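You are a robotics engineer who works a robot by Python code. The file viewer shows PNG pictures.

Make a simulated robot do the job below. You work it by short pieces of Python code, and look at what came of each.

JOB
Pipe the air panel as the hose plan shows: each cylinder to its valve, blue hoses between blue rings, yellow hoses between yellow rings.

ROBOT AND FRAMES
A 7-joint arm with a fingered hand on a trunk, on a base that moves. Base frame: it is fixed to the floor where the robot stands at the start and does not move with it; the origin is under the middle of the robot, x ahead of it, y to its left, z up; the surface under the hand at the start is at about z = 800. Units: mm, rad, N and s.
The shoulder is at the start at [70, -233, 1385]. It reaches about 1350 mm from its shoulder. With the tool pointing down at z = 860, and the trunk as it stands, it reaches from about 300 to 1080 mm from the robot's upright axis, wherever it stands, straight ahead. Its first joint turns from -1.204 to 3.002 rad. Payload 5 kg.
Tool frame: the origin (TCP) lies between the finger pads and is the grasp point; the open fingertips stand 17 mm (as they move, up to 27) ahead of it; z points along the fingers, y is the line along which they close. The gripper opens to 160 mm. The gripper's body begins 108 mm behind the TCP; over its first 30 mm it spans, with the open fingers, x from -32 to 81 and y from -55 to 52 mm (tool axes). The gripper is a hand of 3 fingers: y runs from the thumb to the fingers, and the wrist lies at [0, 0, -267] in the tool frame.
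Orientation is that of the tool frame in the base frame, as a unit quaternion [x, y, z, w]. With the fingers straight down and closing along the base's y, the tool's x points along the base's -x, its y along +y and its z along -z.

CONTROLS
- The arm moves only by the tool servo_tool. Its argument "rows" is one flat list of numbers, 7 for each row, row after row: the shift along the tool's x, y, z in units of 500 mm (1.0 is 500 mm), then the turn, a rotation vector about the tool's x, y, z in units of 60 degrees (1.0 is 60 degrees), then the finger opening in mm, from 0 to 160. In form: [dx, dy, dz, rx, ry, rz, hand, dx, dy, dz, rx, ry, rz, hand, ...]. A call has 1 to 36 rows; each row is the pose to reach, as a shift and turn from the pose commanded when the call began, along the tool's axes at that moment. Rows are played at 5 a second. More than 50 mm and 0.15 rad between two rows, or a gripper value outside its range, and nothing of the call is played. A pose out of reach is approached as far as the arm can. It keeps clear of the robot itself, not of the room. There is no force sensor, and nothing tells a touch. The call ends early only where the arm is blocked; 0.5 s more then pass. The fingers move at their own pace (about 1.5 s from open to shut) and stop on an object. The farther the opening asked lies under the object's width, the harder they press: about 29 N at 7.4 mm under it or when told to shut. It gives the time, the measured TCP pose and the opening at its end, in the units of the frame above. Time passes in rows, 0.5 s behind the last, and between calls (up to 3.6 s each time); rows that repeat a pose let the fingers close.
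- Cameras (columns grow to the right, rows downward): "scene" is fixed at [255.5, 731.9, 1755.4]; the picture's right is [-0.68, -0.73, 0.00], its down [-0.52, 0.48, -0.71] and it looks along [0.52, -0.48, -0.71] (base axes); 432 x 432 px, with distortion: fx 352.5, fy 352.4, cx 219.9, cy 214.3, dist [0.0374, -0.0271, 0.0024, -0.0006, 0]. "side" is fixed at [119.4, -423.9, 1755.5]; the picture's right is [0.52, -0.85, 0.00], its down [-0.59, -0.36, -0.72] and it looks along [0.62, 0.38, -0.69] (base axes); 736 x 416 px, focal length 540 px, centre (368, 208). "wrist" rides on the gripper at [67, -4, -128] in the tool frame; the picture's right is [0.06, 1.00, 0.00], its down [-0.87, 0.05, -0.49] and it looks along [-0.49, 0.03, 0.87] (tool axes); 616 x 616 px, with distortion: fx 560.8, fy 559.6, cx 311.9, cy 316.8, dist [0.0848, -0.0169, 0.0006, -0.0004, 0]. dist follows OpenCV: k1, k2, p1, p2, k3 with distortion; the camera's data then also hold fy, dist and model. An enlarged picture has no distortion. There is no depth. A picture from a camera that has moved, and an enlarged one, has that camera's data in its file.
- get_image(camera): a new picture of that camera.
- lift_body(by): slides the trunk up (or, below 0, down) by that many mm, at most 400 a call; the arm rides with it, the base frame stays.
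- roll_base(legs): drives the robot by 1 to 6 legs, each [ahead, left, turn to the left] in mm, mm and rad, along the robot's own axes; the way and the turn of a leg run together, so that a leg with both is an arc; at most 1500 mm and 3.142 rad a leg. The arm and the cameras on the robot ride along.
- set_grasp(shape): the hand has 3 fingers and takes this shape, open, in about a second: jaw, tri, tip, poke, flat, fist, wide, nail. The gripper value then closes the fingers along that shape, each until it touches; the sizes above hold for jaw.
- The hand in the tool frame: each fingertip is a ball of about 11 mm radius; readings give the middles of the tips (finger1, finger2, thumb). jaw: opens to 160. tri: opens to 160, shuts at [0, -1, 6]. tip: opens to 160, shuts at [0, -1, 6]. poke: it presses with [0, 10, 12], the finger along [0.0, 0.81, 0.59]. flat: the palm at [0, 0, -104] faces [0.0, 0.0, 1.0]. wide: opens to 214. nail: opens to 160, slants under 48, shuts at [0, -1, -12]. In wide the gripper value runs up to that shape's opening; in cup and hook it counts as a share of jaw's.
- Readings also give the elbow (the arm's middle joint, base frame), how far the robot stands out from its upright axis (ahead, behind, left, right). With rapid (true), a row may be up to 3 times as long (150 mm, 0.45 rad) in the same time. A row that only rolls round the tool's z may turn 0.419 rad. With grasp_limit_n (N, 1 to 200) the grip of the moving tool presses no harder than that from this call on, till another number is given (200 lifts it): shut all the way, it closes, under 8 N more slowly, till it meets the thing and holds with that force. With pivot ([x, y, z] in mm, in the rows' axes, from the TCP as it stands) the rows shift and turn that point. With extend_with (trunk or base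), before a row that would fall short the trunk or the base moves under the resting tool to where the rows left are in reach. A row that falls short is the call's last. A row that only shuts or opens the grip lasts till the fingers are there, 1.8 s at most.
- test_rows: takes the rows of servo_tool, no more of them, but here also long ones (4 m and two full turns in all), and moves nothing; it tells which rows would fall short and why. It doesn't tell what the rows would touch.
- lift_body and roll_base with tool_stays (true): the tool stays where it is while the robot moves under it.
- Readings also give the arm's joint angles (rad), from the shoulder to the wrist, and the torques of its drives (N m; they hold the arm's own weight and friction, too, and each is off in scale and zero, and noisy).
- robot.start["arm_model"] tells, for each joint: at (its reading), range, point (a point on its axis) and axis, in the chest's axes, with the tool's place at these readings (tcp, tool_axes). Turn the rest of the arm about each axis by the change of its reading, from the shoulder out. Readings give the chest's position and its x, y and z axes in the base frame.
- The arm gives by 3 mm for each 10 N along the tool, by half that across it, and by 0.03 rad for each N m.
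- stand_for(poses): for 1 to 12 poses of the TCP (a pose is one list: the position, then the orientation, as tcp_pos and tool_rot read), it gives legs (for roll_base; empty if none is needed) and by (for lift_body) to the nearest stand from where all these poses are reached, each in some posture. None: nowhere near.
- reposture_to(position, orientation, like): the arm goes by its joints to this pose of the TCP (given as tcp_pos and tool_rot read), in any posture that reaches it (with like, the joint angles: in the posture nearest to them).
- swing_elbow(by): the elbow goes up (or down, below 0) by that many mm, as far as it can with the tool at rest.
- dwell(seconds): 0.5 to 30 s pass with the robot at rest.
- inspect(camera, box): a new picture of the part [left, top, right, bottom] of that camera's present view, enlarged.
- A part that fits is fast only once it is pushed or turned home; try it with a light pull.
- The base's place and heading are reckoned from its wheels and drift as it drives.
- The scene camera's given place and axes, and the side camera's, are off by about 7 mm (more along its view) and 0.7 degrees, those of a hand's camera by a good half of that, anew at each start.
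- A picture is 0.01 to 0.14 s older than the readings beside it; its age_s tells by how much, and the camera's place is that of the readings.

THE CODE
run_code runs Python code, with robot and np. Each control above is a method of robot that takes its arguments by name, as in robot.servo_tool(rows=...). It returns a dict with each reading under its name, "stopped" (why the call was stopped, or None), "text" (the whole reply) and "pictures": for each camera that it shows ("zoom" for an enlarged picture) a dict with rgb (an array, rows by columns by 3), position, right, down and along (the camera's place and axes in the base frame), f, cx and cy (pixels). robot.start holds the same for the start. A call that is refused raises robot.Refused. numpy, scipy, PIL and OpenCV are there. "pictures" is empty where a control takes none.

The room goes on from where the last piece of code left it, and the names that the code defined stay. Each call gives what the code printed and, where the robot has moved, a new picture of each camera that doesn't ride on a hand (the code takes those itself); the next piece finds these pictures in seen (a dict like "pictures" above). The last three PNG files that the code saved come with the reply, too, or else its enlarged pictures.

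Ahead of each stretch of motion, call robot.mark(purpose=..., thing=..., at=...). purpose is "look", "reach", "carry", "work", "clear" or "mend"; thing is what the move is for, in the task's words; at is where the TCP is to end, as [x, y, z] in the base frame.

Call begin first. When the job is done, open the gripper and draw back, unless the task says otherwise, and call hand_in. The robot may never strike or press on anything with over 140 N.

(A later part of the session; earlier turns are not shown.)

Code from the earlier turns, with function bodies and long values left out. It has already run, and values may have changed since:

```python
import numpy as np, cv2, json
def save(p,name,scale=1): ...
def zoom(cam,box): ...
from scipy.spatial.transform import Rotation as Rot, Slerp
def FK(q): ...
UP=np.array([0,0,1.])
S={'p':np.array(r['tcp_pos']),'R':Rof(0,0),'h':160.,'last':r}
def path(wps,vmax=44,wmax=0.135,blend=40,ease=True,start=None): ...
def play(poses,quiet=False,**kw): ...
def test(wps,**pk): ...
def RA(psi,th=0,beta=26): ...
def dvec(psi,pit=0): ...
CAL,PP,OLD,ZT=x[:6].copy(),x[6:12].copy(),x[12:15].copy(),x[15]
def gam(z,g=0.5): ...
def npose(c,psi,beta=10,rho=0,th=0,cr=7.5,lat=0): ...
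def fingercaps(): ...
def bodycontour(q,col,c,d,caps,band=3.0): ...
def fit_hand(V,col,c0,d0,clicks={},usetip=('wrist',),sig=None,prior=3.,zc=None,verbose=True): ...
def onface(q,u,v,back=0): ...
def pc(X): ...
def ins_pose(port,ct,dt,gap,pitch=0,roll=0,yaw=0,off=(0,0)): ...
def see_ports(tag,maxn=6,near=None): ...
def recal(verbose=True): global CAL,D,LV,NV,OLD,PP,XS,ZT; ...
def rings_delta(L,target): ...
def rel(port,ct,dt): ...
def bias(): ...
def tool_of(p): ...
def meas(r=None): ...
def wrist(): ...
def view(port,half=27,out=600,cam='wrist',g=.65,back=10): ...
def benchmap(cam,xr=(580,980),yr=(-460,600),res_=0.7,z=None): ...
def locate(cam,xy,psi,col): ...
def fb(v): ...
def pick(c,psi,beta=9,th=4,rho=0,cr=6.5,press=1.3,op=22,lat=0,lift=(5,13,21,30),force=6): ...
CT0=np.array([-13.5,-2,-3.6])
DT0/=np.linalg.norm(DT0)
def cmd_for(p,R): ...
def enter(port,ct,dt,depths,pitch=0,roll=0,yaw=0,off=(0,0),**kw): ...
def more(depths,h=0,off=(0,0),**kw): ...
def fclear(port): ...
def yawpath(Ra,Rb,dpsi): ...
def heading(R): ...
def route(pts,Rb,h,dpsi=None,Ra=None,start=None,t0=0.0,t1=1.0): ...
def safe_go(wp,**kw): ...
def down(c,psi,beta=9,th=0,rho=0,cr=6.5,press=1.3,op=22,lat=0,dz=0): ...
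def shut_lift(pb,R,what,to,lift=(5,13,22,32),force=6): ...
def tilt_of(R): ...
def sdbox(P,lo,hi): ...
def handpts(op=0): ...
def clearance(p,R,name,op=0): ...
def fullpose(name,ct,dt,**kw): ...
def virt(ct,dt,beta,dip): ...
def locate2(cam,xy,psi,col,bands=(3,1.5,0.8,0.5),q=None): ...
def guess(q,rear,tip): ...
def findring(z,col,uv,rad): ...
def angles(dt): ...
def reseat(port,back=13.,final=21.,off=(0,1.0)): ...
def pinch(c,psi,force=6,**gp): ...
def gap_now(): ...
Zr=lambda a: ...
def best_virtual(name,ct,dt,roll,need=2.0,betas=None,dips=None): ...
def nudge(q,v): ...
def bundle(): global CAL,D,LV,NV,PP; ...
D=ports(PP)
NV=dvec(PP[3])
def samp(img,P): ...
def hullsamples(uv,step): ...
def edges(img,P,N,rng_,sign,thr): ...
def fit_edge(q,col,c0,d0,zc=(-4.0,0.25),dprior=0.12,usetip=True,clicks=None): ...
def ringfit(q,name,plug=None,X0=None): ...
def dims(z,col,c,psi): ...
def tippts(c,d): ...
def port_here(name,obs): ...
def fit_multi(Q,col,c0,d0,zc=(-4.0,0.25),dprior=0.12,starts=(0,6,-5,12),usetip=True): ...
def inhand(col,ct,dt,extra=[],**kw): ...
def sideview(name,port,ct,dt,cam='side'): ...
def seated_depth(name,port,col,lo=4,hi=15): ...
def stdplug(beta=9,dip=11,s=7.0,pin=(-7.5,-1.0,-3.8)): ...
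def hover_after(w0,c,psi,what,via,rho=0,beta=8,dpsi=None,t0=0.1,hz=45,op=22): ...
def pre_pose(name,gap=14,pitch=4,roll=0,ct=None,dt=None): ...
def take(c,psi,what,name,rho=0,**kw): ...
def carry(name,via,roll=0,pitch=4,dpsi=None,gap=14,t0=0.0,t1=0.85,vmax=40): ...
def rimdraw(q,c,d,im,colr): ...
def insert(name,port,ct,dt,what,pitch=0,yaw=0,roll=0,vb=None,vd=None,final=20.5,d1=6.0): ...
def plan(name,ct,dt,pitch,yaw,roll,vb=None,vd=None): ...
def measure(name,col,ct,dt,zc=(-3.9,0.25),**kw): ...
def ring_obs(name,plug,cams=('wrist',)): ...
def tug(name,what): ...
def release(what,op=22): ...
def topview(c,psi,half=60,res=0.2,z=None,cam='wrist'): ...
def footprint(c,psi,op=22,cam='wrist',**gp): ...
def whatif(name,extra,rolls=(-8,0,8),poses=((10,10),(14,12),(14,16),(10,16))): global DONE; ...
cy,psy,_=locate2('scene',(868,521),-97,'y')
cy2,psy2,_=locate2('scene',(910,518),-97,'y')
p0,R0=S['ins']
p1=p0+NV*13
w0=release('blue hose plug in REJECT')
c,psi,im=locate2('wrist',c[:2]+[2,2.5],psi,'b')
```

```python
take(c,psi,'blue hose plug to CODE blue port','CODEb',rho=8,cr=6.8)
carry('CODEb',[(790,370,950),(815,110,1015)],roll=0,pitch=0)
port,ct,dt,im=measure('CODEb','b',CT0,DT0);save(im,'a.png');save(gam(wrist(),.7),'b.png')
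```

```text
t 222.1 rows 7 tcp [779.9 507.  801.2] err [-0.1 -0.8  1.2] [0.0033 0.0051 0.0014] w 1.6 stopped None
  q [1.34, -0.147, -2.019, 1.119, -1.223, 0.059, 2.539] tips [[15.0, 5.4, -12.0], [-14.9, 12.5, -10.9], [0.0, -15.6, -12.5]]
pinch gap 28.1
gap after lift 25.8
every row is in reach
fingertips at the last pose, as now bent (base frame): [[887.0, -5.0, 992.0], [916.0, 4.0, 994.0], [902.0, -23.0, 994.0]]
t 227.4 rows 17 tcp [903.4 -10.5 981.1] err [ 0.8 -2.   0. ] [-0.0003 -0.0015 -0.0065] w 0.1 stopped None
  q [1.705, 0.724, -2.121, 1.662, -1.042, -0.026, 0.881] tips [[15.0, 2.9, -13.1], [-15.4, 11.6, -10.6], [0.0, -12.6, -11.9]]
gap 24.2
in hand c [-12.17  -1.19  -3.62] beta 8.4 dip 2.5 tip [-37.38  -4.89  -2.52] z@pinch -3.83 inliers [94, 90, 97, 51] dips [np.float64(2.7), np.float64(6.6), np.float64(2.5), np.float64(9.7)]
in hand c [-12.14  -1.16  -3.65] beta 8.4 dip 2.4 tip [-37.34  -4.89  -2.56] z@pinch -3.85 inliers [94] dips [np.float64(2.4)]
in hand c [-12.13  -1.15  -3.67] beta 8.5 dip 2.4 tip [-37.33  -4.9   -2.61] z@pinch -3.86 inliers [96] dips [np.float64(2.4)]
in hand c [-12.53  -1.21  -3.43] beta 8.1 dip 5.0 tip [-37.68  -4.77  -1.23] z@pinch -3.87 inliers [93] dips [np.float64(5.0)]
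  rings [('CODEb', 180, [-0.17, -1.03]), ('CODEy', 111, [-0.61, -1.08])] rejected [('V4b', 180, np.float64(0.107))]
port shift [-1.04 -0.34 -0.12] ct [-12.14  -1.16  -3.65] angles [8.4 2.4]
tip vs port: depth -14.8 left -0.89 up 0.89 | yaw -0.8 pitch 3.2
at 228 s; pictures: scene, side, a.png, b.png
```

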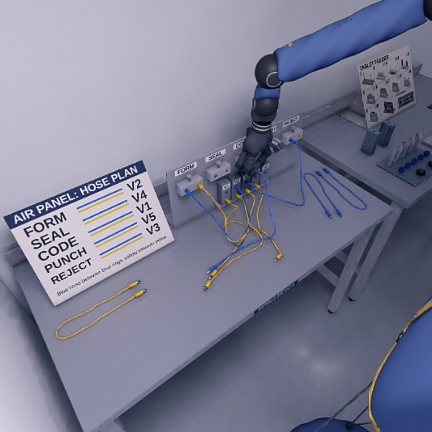

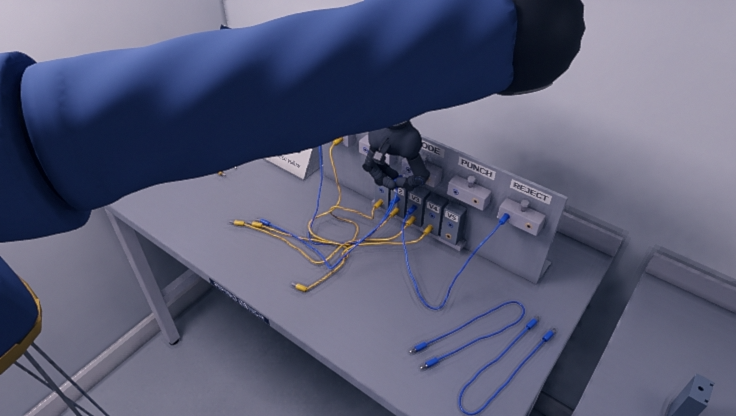

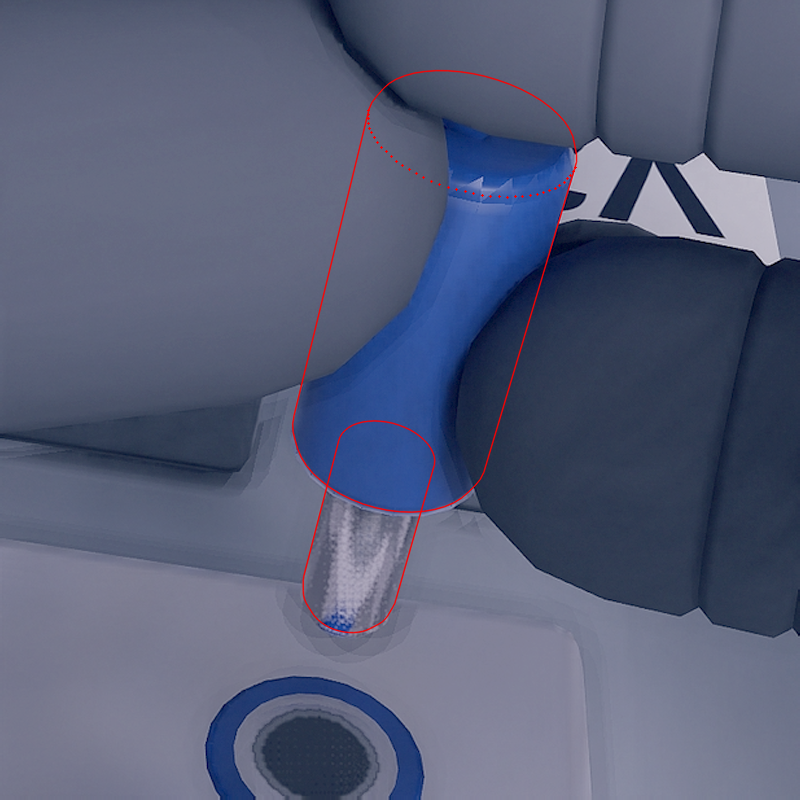

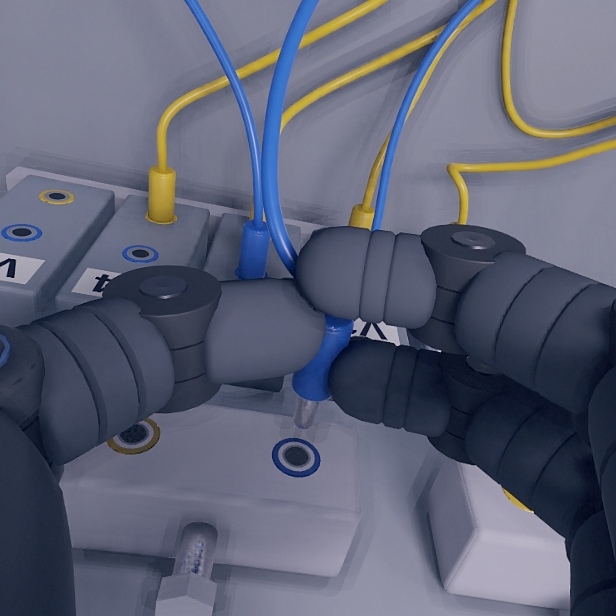

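```python
plan('CODEb',ct,dt,3,1.5,0,13,9)
insert('CODEb',port,ct,dt,'blue hose plug into CODE blue port',pitch=3,yaw=1.5,roll=0,vb=13,vd=9)
```

```text
entry {'thumb': (14.1, 89.0), 'front': (8.2, 90.1), 'rear': (36.1, 91.3), 'palm': (54.2, 99.0), 'box': (61.4, 99.0), 'wrist': (86.1, 99.0)}
home  {'thumb': (4.3, 89.8), 'front': (0.4, 92.1), 'rear': (27.4, 89.8), 'palm': (52.0, 99.0), 'box': (63.3, 99.0), 'wrist': (86.9, 99.0)}
t 228.8 rows 4 tcp [922.6 -11.  981.3] err [-0.7 -0.1  0.9] [-0.001   0.0064  0.0012] w 0.1 stopped None
  q [1.698, 0.7, -2.121, 1.599, -1.042, 0.01, 0.803] tips [[15.0, 2.9, -13.1], [-15.4, 11.6, -10.6], [0.0, -12.6, -11.9]]
  dtorque [ 3.3 -0.2  2.5 -2.1  0.9 -1.  -0.2]
tip vs port: depth 6.7 left 1.41 up -0.11 | yaw 2.0 pitch 2.6
t 230.2 rows 5 tcp [933.  -11.8 980.4] err [-5.1 -0.1 -1.4] [0.0005 0.0018 0.0046] w 0.1 stopped None
  q [1.695, 0.726, -2.117, 1.618, -0.984, -0.042, 0.74] tips [[14.7, 2.2, -12.1], [-15.5, 12.4, -10.3], [0.0, -12.6, -11.9]]
  dtorque [ 9.1  0.   9.2 -9.2  2.8 -4.  -0.1]
tip vs port: depth 16.2 left 1.46 up -0.44 | yaw 0.6 pitch -0.2
front finger to face -0.7
at 231 s; pictures: scene, side, a.png
```

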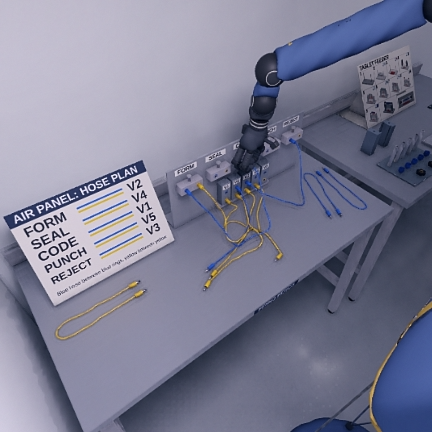

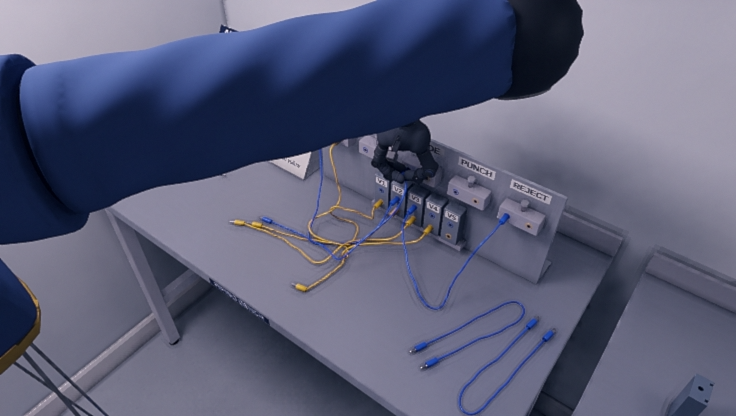

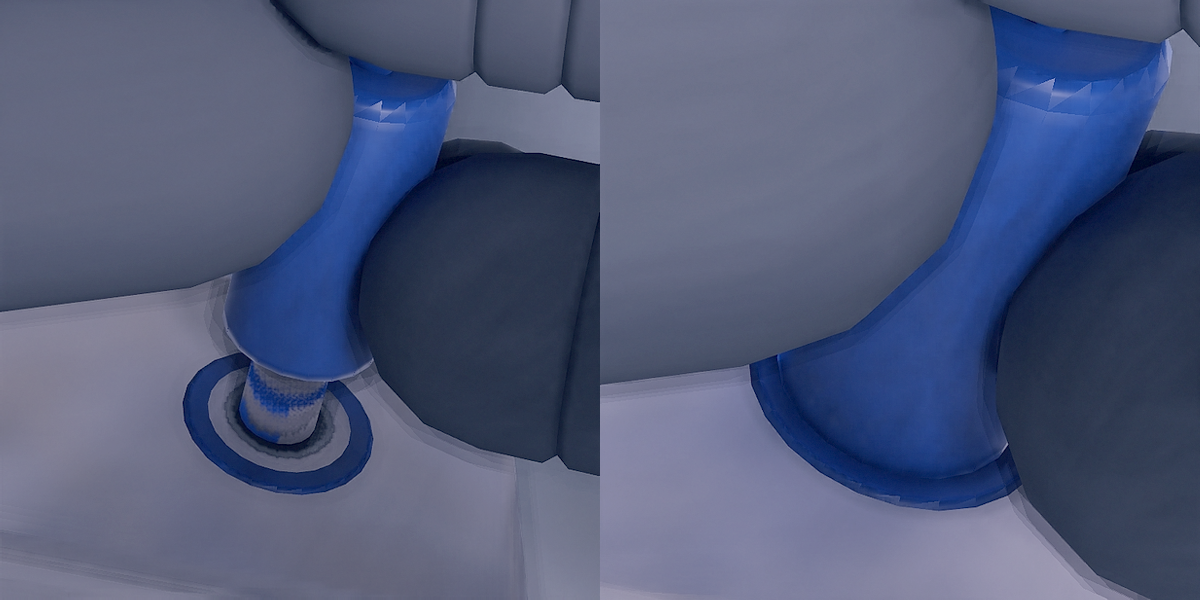

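```python
i0=tug('CODEb','the blue plug in CODE');save(i0,'a.png')
save(benchmap('side',xr=(640,920),yr=(-20,380),res_=0.3),'b.png')
save(benchmap('scene',xr=(640,920),yr=(-20,380),res_=0.3),'c.png')
```

```text
dtorque [ 1.  -0.7  0.8  1.6  0.1  0.7 -0.1]
at 233 s; pictures: scene, side, a.png, b.png, c.png
```

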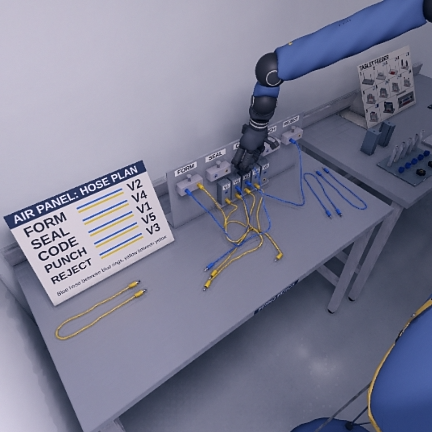

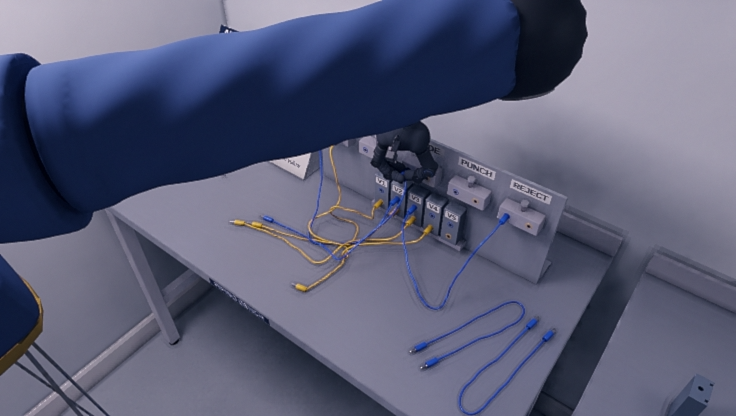

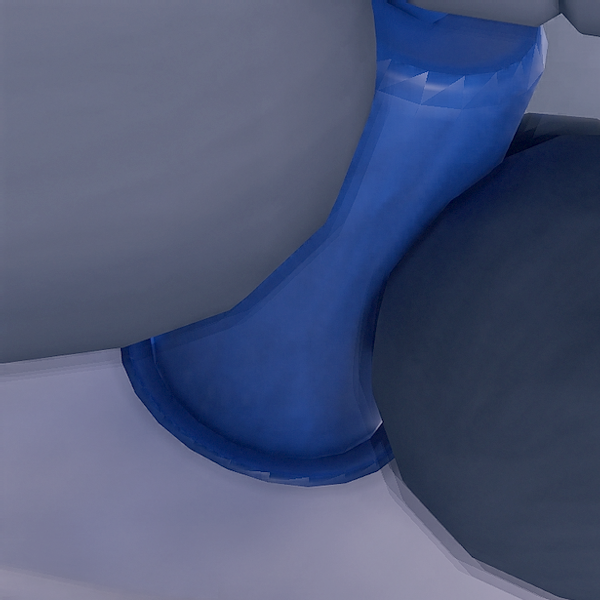

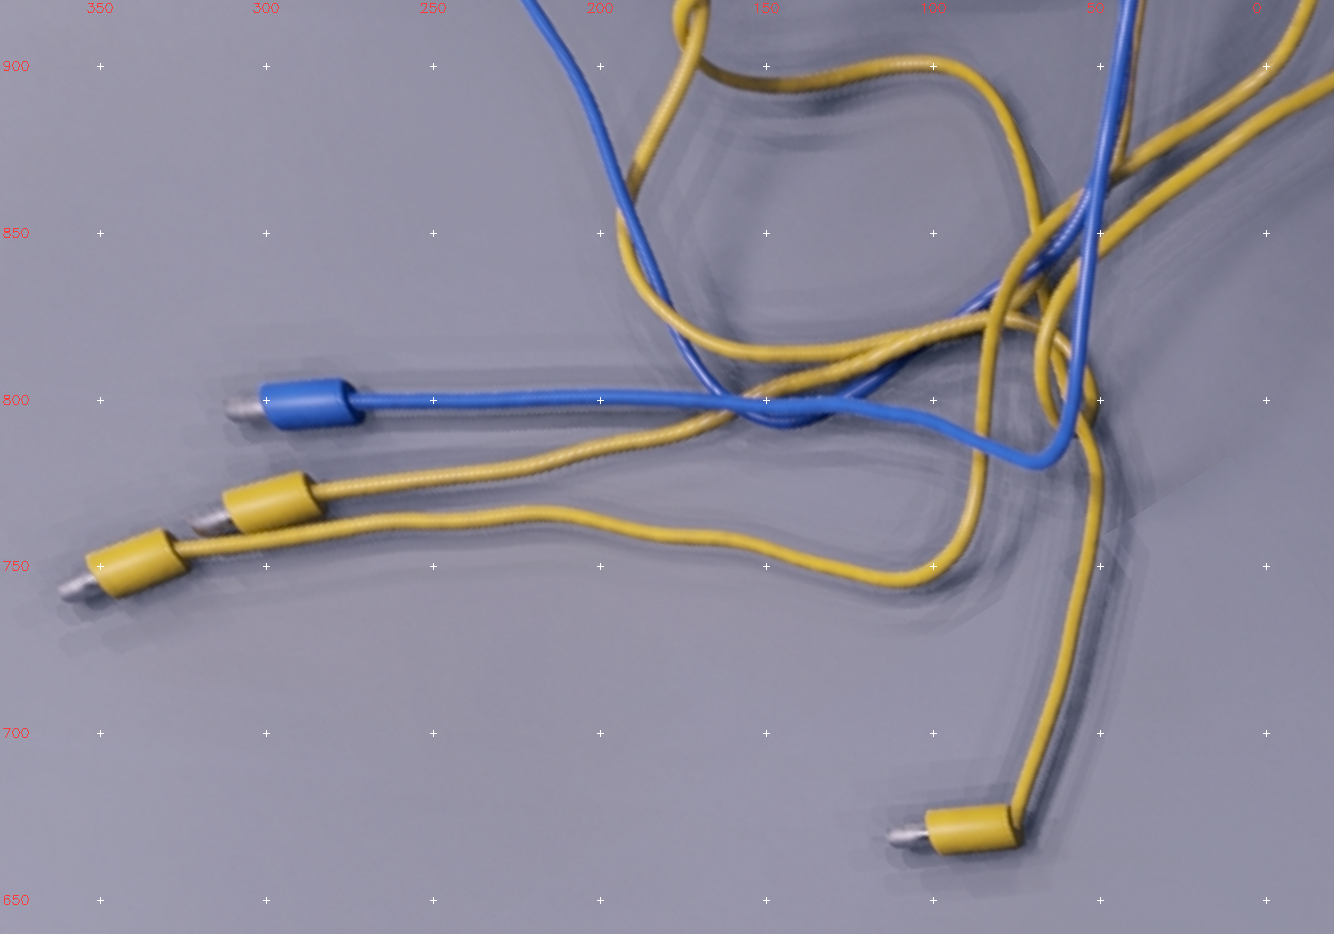

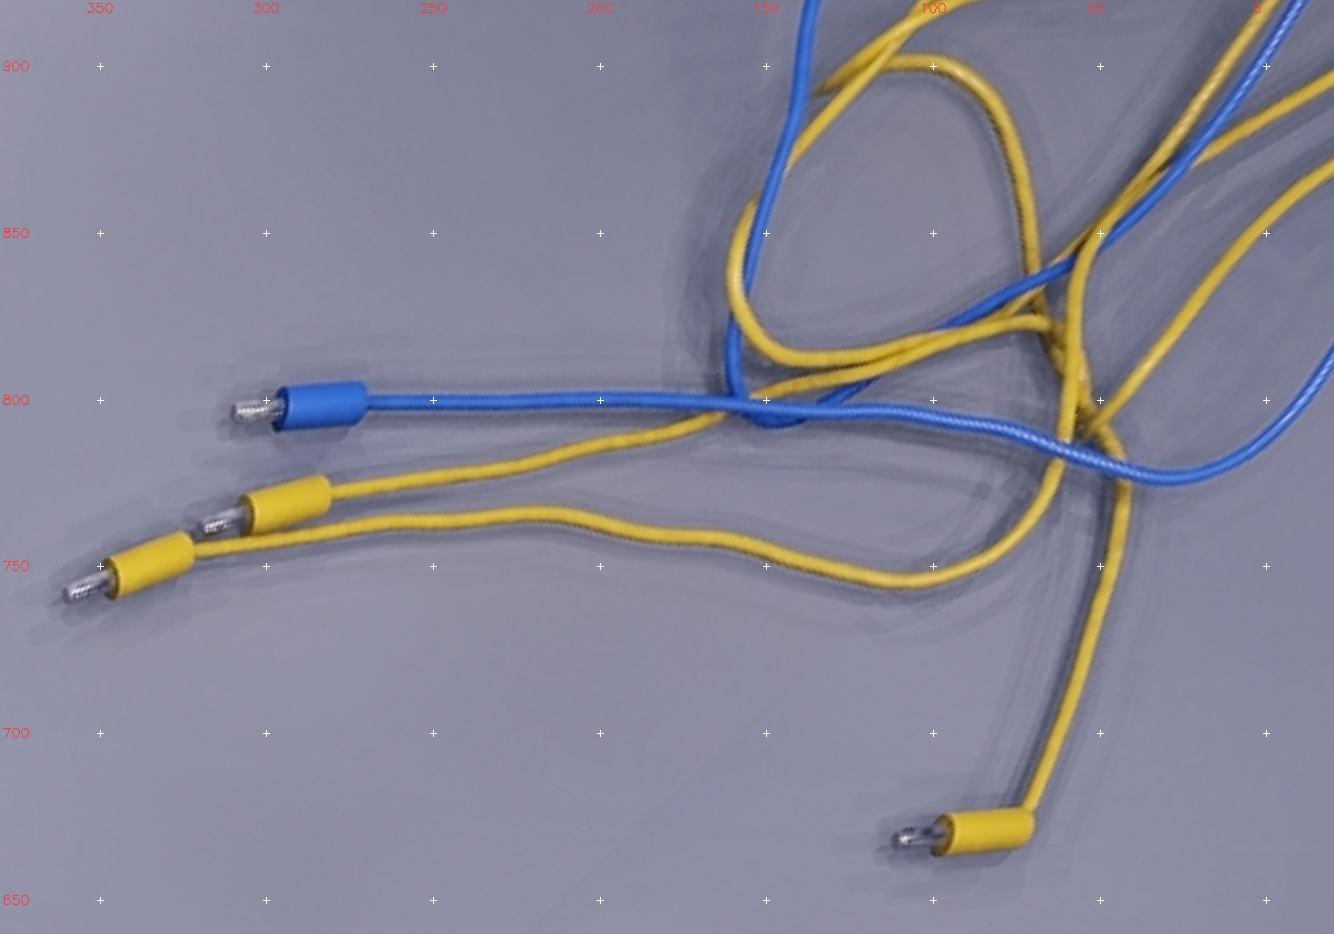

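```python
c,psi,im=locate2('side',(799,286),94,'b');c2_,psi2_,_=locate2('scene',(799,284),94,'b')
c=(c+c2_+np.array([2,2.5,0]))/2
f_=dvec(np.radians(psi));l_=np.cross(UP,f_)
RW=RA(psi,0,0)@Rot.from_rotvec([np.radians(1.5),0,0]).as_matrix()
def wide_pose(c,al,lat,h,tip=(-15,61,3)): return c*np.array([1,1,0])+f_*al+l_*lat+UP*(ZT+11+h)-RW@np.array(tip,float)
ph=wide_pose(c,-6,15.5,42);print(ph)
w0=release('blue hose plug in CODE')
wp=route([(850,60,1015),(835,235,925),ph],RW,100,start=w0[-1][0],Ra=w0[-1][1],t0=0.1)
wp[0]=(wp[0][0],wp[0][1],45)
test(w0+wp);robot.mark(purpose='reach',thing='blue hose for CODE-V1, second plug',at=wide_pose(c,-6,15.5,1.5).round().tolist())
play(path(w0+wp))
save(gam(wrist(),.7),'b.png')
pm,Rm=meas();save(np.hstack([view(pm,half=110,cam='side',back=0),view(pm,half=110,cam='scene',back=0)]),'c.png')
```

```text
side plug [797.  284.3 806.2] psi 94.6 med res mm 0.13 125
scene plug [797.2 285.1 806.2] psi 95.1 med res mm 0.17 146
[845.05120971 268.6721402  857.80926358]
every row is in reach
fingertips at the last pose, as now bent (base frame): [[825.0, 252.0, 870.0], [823.0, 282.0, 870.0], [868.0, 270.0, 872.0]]
t 237.2 rows 14 tcp [845.6 268.3 858.6] err [ 0.5 -0.4  0.8] [0.0003 0.0021 0.0004] w 98.7 stopped None
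  q [1.548, 0.283, -2.162, 1.559, -0.965, -0.045, -0.37] tips [[14.7, 60.2, 7.8], [-15.5, 60.6, 7.1], [-0.4, -61.8, 5.0]]
at 237 s; pictures: scene, side, b.png, c.png
```

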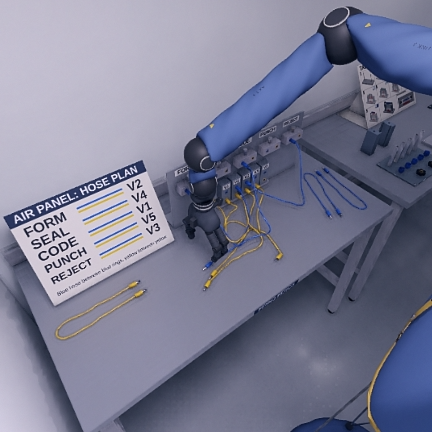

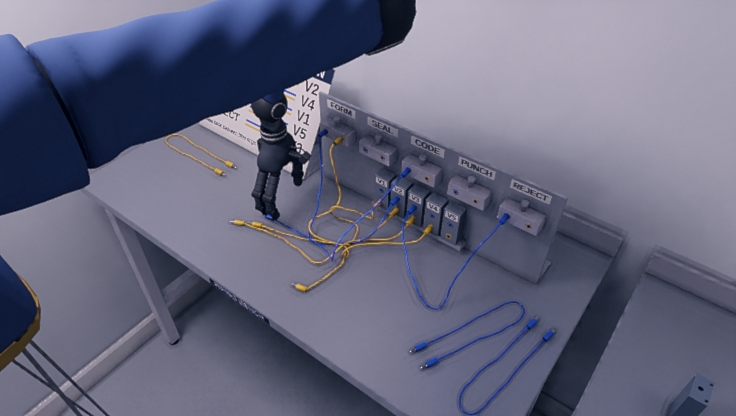

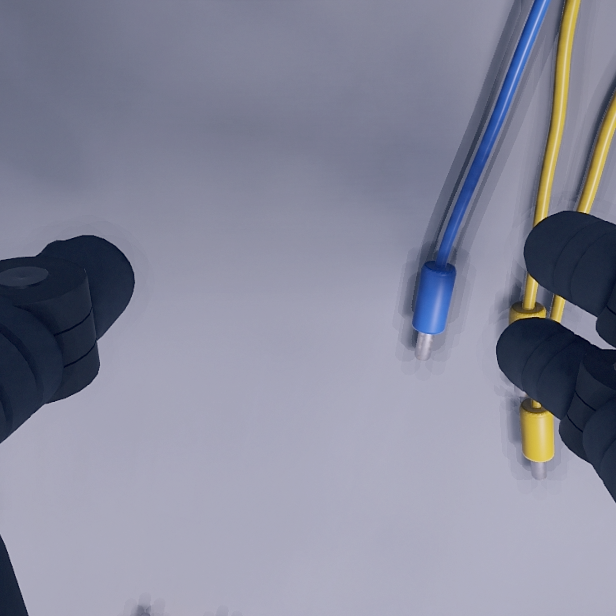

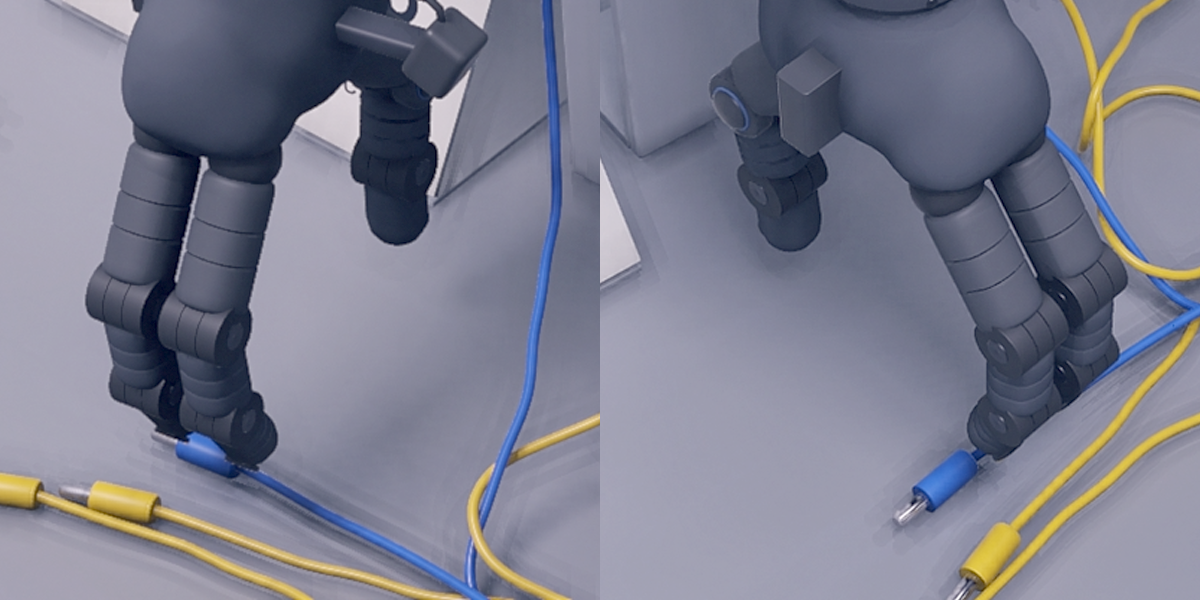

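```python
c,psi,im=locate2('wrist',c[:2],psi,'b');f_=dvec(np.radians(psi));l_=np.cross(UP,f_)
TIPW=(-15.2,60.6,6.8)
im,topx=topview(c,psi);im=im.copy()
p=wide_pose(c,-7,16,2,TIPW)
for t in ([15,60.6,7],[-15,60.6,7]):
    P=p+RW@np.array(t,float);cv2.circle(im,topx(P),55,(255,0,0),1);cv2.circle(im,topx(P),3,(255,0,0),-1)
im2,topx=topview(c,psi,cam='scene');im2=im2.copy()
for t in ([15,60.6,7],[-15,60.6,7]):
    P=p+RW@np.array(t,float);cv2.circle(im2,topx(P),55,(255,0,0),1)
save(np.hstack([im,im2]),'a.png')
```

```text
wrist plug [805.4 288.  806.2] psi 94.6 med res mm 0.06 134
at 237 s; pictures: a.png
```

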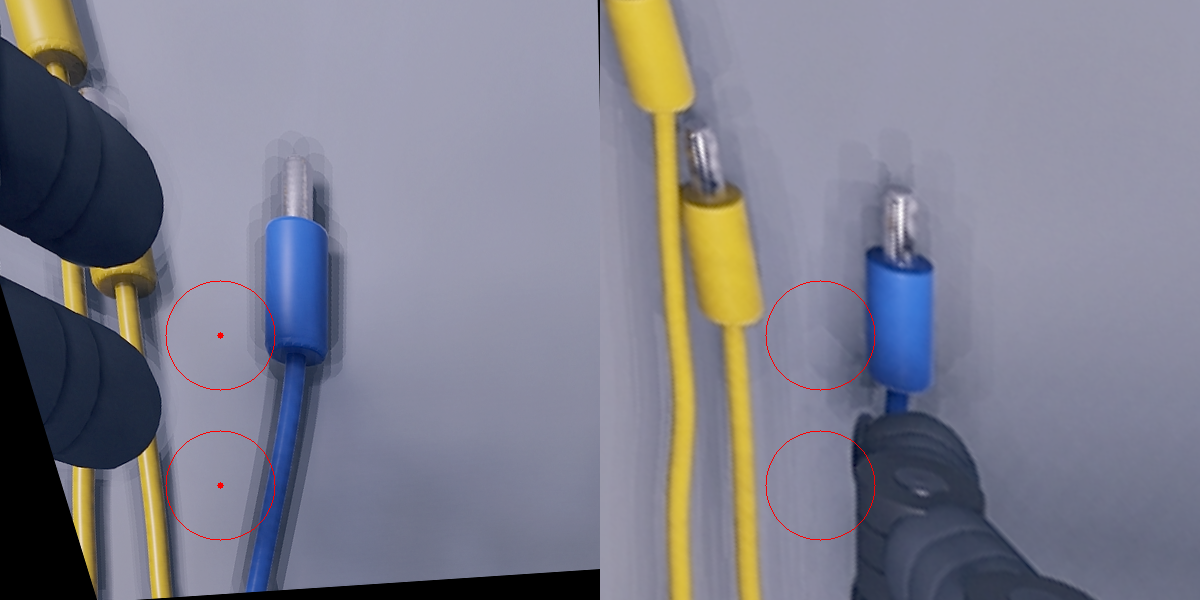

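```python
bp=S['p']-meas()[0];bp[2]=-0.3
W=lambda al,lat,h:wide_pose(c,al,lat,h,TIPW)+bp
c1=c-l_*14.5;pg,RG=npose(c1,psi,beta=8,th=3,rho=-4,cr=6.5)
ps=[(W(-3,18,26),RW,100),(W(-1,18,10),RW,100),(W(0,18,2),RW,100),(W(0,12,1.8),RW,100),(W(0,5,1.8),RW,100),(W(0,1,1.8),RW,100),(W(0,3,8),RW,100)]
ps+=path([(W(0,8,20),RW,88),(pg+UP*38,RG,22)],start=ps[-1],vmax=14,blend=8)
print(len(ps));play(ps+[ps[-1]])
c,psi,im=locate2('wrist',c1[:2],psi,'b');save(np.hstack([cv2.resize(im,(600,600)),footprint(c,psi,rho=-4)]),'a.png')
```

```text
13
t 240.7 rows 14 tcp [821.8 274.1 838.1] err [ 1.8 -1.9  0.5] [ 0.0013  0.0047 -0.0056] w 24.3 stopped None
  q [1.515, 0.281, -2.161, 1.527, -0.951, 0.051, -0.531] tips [[14.9, 22.6, -11.2], [-15.4, 21.1, -12.6], [-0.2, -24.7, -12.8]]
wrist plug [820.7 288.5 806.2] psi 87.7 med res mm 0.11 135
at 241 s; pictures: scene, side, a.png
```

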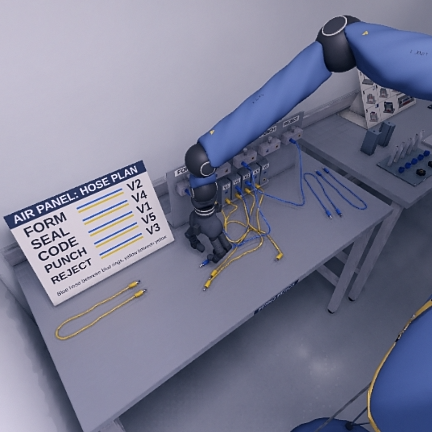

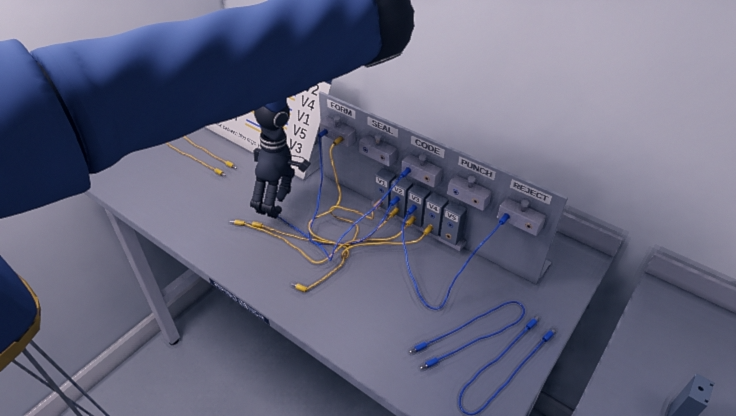

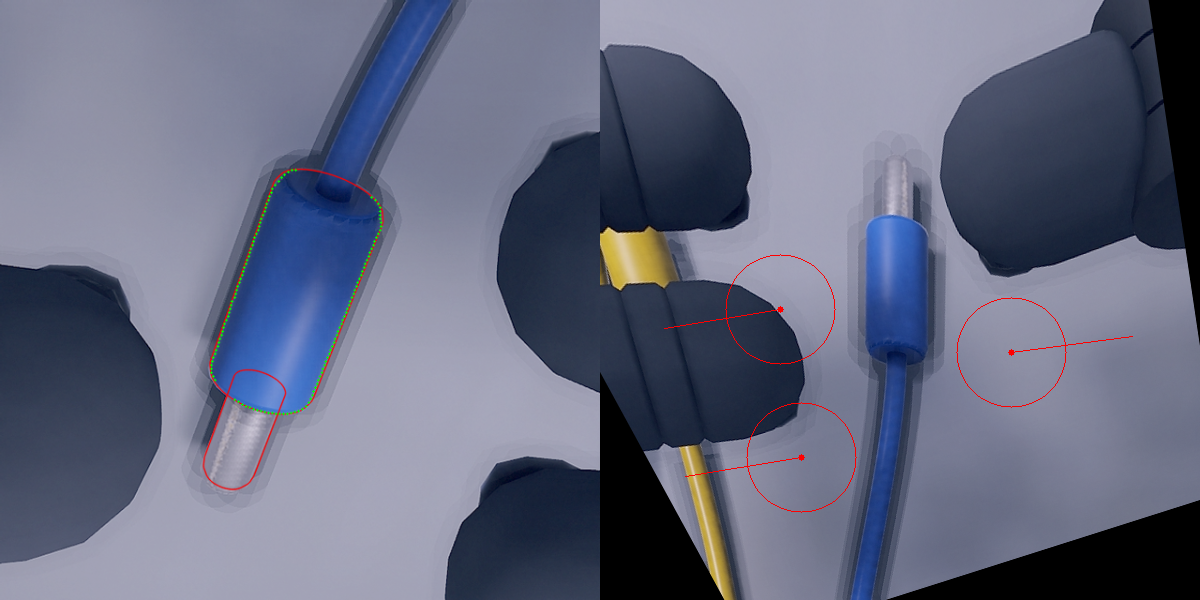

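```python
print(clearance(*ins_pose(D['V1b'],CT0,DT0,-15,pitch=5,roll=-11),'V1b'))
take(c,psi,'blue hose plug to V1 blue port','V1b',rho=-5,cr=6.8)
carry('V1b',[(790,255,925),(795,125,935)],roll=-11,pitch=5,t1=0.8)
port,ct,dt,im=measure('V1b','b',CT0,DT0);save(im,'a.png');save(gam(wrist(),.7),'b.png')
```

```text
{'thumb': (9.9, 5.4), 'front': (0.7, 26.2), 'rear': (28.9, 23.7), 'palm': (7.2, 38.3), 'box': (1.1, 77.2), 'wrist': (25.8, 64.9)}
t 244.1 rows 7 tcp [818.2 274.2 800.7] err [ 1.1 -0.6  1.4] [ 0.0031 -0.0002 -0.0018] w 0.3 stopped None
  q [1.452, 0.279, -2.149, 1.475, -0.939, 0.031, -0.457] tips [[15.1, 5.6, -12.0], [-13.8, 10.1, -10.2], [-0.3, -14.8, -12.9]]
pinch gap 24.9
gap after lift 24.9
every row is in reach
fingertips at the last pose, as now bent (base frame): [[893.0, 68.0, 886.0], [922.0, 75.0, 889.0], [908.0, 50.0, 894.0]]
t 249.0 rows 15 tcp [908.9  61.  878.7] err [-0.4 -1.3  0.9] [-0.0009  0.0029  0.0038] w 0.2 stopped None
  q [1.487, 0.529, -2.026, 1.55, -1.154, -0.311, 0.984] tips [[15.2, 2.8, -11.2], [-14.2, 10.0, -10.1], [0.0, -13.3, -12.2]]
gap 23.3
in hand c [-12.64  -3.25  -3.66] beta 11.8 dip 1.6 tip [-37.6   -8.45  -2.96] z@pinch -3.81 inliers [117, 115, 116, 117] dips [np.float64(1.6), np.float64(1.5), np.float64(1.6), np.float64(1.6)]
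in hand c [-12.61  -3.22  -3.69] beta 11.9 dip 1.5 tip [-37.55  -8.46  -3.03] z@pinch -3.82 inliers [122] dips [np.float64(1.5)]
in hand c [-12.61  -3.22  -3.69] beta 11.8 dip 1.5 tip [-37.56  -8.46  -3.02] z@pinch -3.82 inliers [120] dips [np.float64(1.5)]
in hand c [-12.63  -3.23  -3.67] beta 11.8 dip 1.5 tip [-37.58  -8.45  -3.  ] z@pinch -3.81 inliers [121] dips [np.float64(1.5)]
  rings [('V1b', 180, [0.56, -1.49])] rejected []
port shift [-0.65  0.57 -1.  ] ct [-12.61  -3.22  -3.69] angles [11.9  1.5]
tip vs port: depth -15.9 left -3.56 up 2.11 | yaw -3.0 pitch 9.5
at 249 s; pictures: scene, side, a.png, b.png
```

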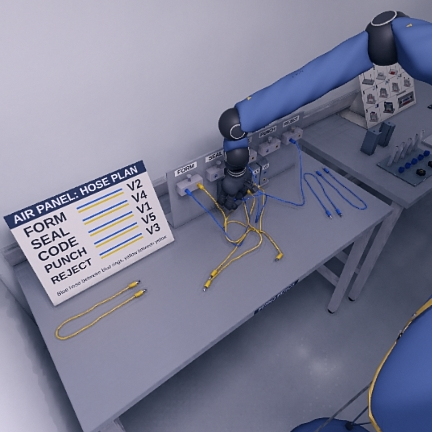

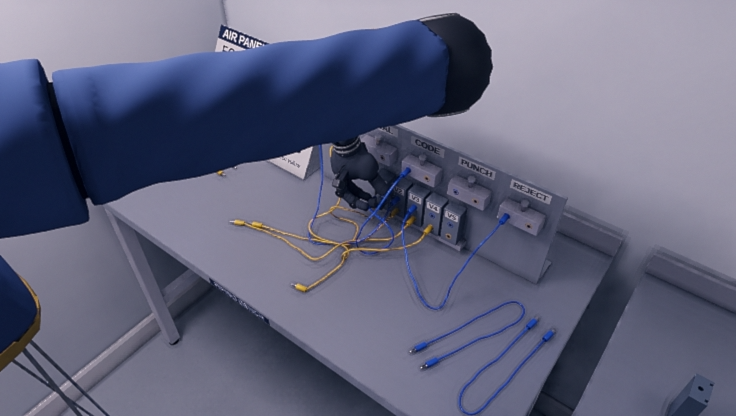

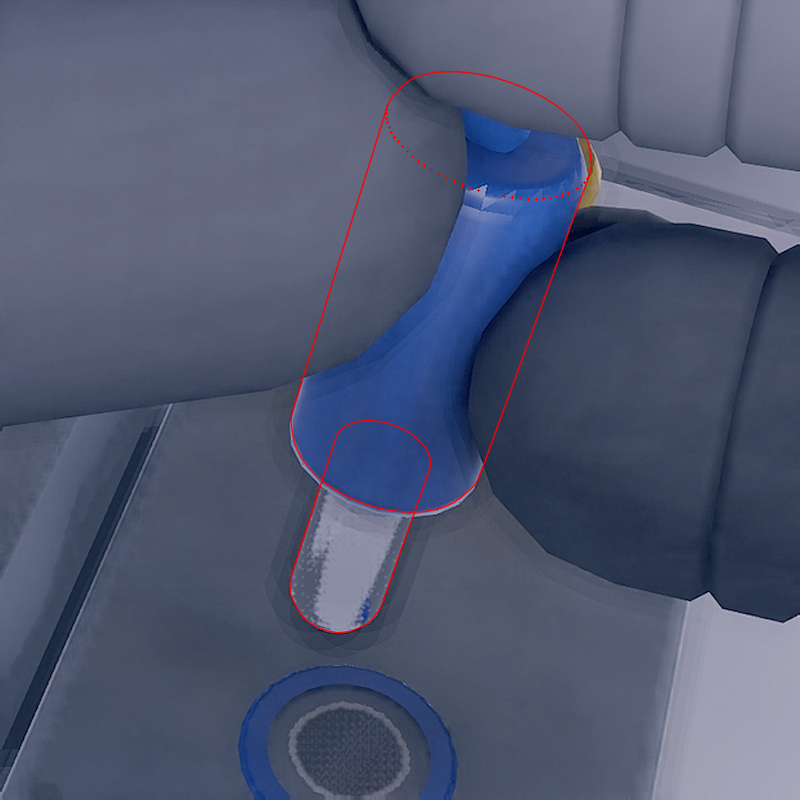

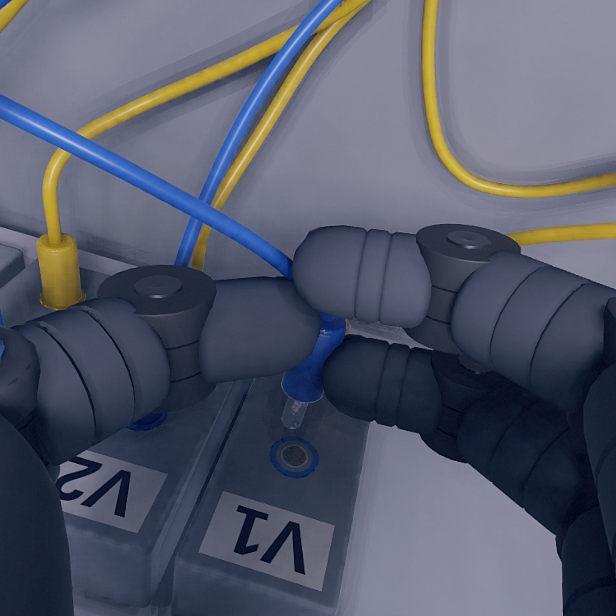

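```python
plan('V1b',ct,dt,7.5,0,-11,13,12.5)
insert('V1b',port,ct,dt,'blue hose plug into V1 blue port',pitch=7.5,yaw=0,roll=-11,vb=13,vd=12.5)
```

```text
entry {'thumb': (15.6, 6.2), 'front': (9.4, 25.2), 'rear': (37.0, 27.2), 'palm': (9.6, 38.0), 'box': (4.1, 72.8), 'wrist': (28.6, 63.9)}
home  {'thumb': (6.3, 7.3), 'front': (1.8, 29.6), 'rear': (28.5, 25.9), 'palm': (6.6, 36.9), 'box': (6.3, 78.4), 'wrist': (31.3, 72.4)}
t 250.1 rows 4 tcp [927.9  62.7 877.3] err [-2.9  0.7  0. ] [-0.0023  0.0006  0.0044] w 0.2 stopped None
  q [1.487, 0.499, -2.028, 1.475, -1.159, -0.262, 0.89] tips [[15.2, 2.8, -11.2], [-14.2, 10.0, -10.1], [0.0, -13.3, -12.2]]
  dtorque [ 4.6 -1.4  2.3 -6.4  1.1 -2.  -0. ]
tip vs port: depth 4.5 left 0.44 up 1.35 | yaw 0.1 pitch 7.8
entry not clean
at 250 s; pictures: scene, side, a.png
```

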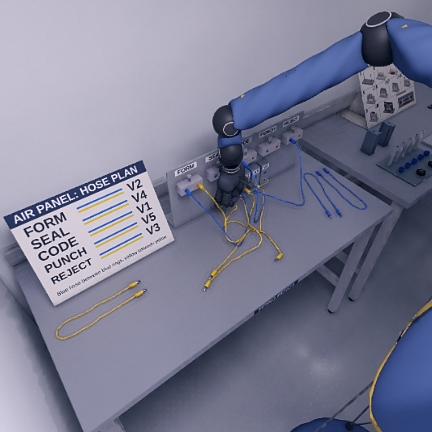

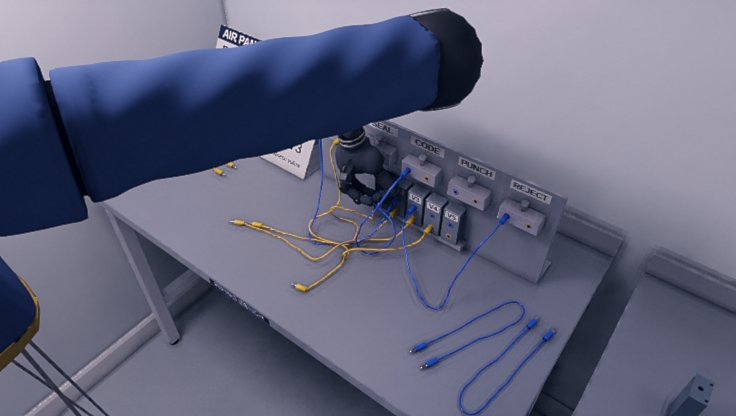

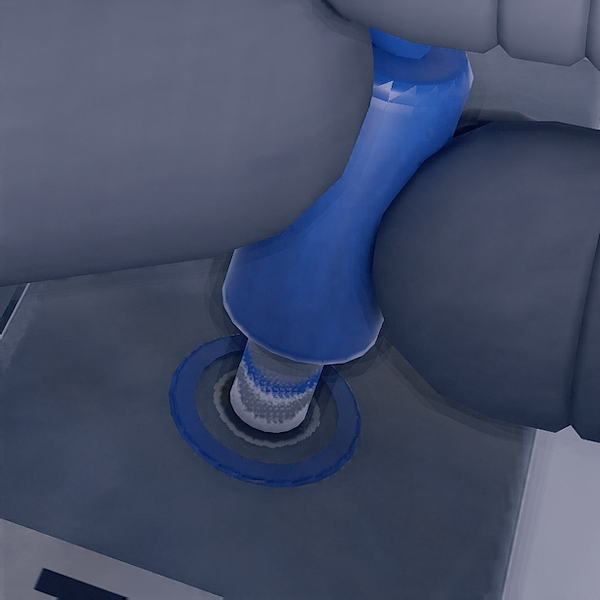

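```python
def finish(name,port,ct,dt,pitch,yaw,roll,vb,vd,final=20.5,d1=6.0):
    cv,dv=virt(ct,dt,vb,vd);off=(0.04*yaw,0.04*pitch)
    pA,RA_=S['ins'];pm0_,Rm0_=ins_pose(port,ct,dt,0,pitch=pitch,roll=roll,yaw=yaw,off=off);pn,Rn=ins_pose(port,cv,dv,0,roll=roll,off=(0,0.4))
    pB=pA+(pn-pm0_);RB_=(Rn@Rm0_.T)@RA_;sl=Slerp([0,1],Rot.from_matrix([RA_,RB_]))
    r=play([(pA+(pB-pA)*t+NV*k,sl(t).as_matrix(),0) for t,k in ((.5,d1+1.2),(1,d1+3),(1,13),(1,17),(1,final))]);S['ins']=(pB,RB_)
    print('  dtorque',(np.array(r['joint torques'])-S['tq0']).round(1));rel(port,cv,dv);fclear(port)
    save(np.hstack([view(port,half=22),view(port,half=14,back=4)]),'a.png')
finish('V1b',port,ct,dt,7.5,0,-11,13,12.5)
```

```text
t 251.3 rows 5 tcp [939.5  60.6 879.3] err [-5.8  0.1 -1.7] [ 0.002   0.0076 -0.0027] w 0.2 stopped None
  q [1.487, 0.534, -2.023, 1.503, -1.089, -0.298, 0.829] tips [[15.2, 2.8, -11.2], [-14.2, 10.0, -10.1], [0.0, -13.3, -12.2]]
  dtorque [  6.7  -0.1   6.4 -10.4   2.6  -4.6   0.1]
tip vs port: depth 15.5 left -0.55 up -0.30 | yaw -0.2 pitch -0.1
front finger to face 1.8
at 251 s; pictures: scene, side, a.png
```

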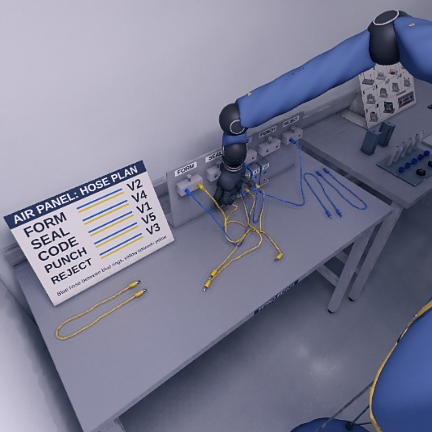

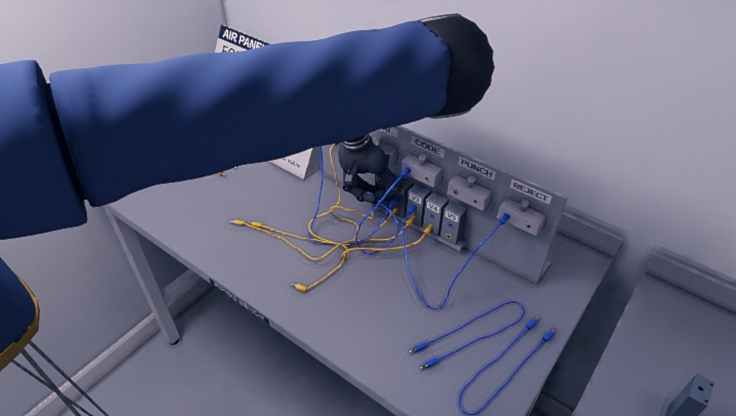

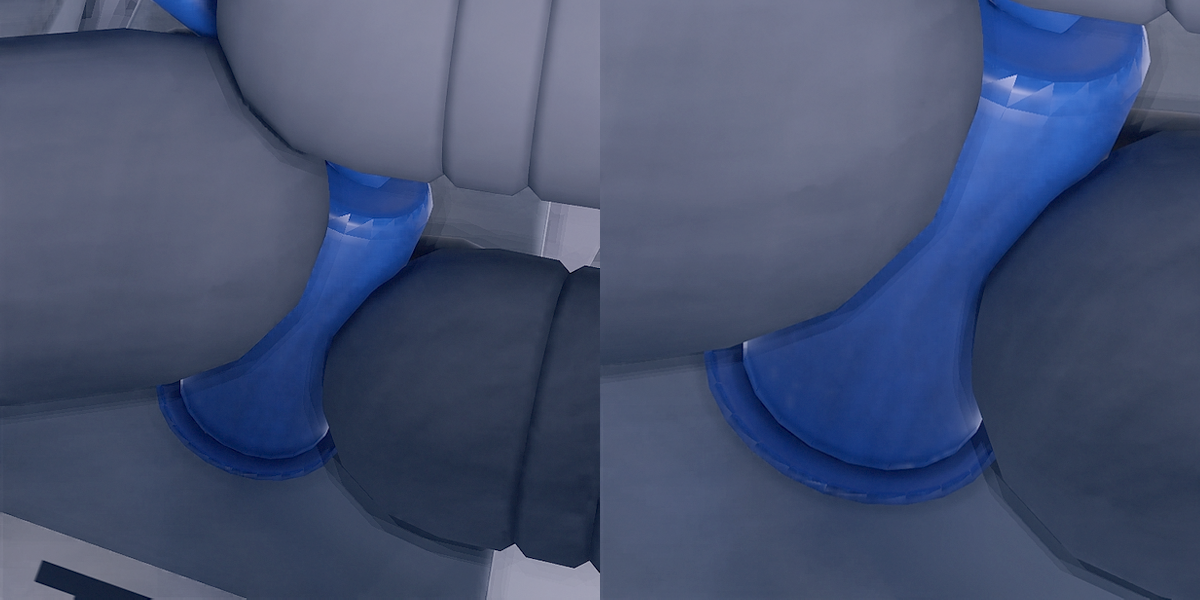

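```python
i0=tug('V1b','the blue plug in V1')
c,psi,_=locate2('scene',(749,336),113,'y');c=c+np.array([2,2.5,0])
w0=release('blue hose plug in V1')
hover_after(w0,c+dvec(np.radians(psi))*8,psi,'yellow hose of V3, free plug',[(840,95,945),(770,260,920)],rho=6)
c,psi,im=locate2('wrist',c[:2],psi,'y');save(np.hstack([i0,cv2.resize(im,(600,600)),footprint(c,psi,rho=6)]),'a.png');save(gam(wrist(),.7),'b.png')
```

```text
dtorque [-1.8 -1.9 -0.  -0.6  0.2  0.3  0. ]
scene plug [749.6 336.5 806.2] psi 111.2 med res mm 0.11 155
every row is in reach
fingertips at the last pose, as now bent (base frame): [[740.0, 309.0, 853.0], [727.0, 336.0, 855.0], [774.0, 345.0, 859.0]]
t 256.6 rows 17 tcp [754.2 334.4 844.5] err [ 0.6 -0.1  0.1] [-0.0042  0.0023  0.0008] w 23.0 stopped None
  q [1.574, 0.265, -2.185, 1.792, -0.866, -0.19, -0.604] tips [[15.0, 21.8, -11.5], [-15.7, 22.1, -11.5], [-0.4, -23.7, -13.4]]
wrist plug [750.5 339.7 806.2] psi 111.4 med res mm 0.18 131
at 257 s; pictures: scene, side, a.png, b.png
```

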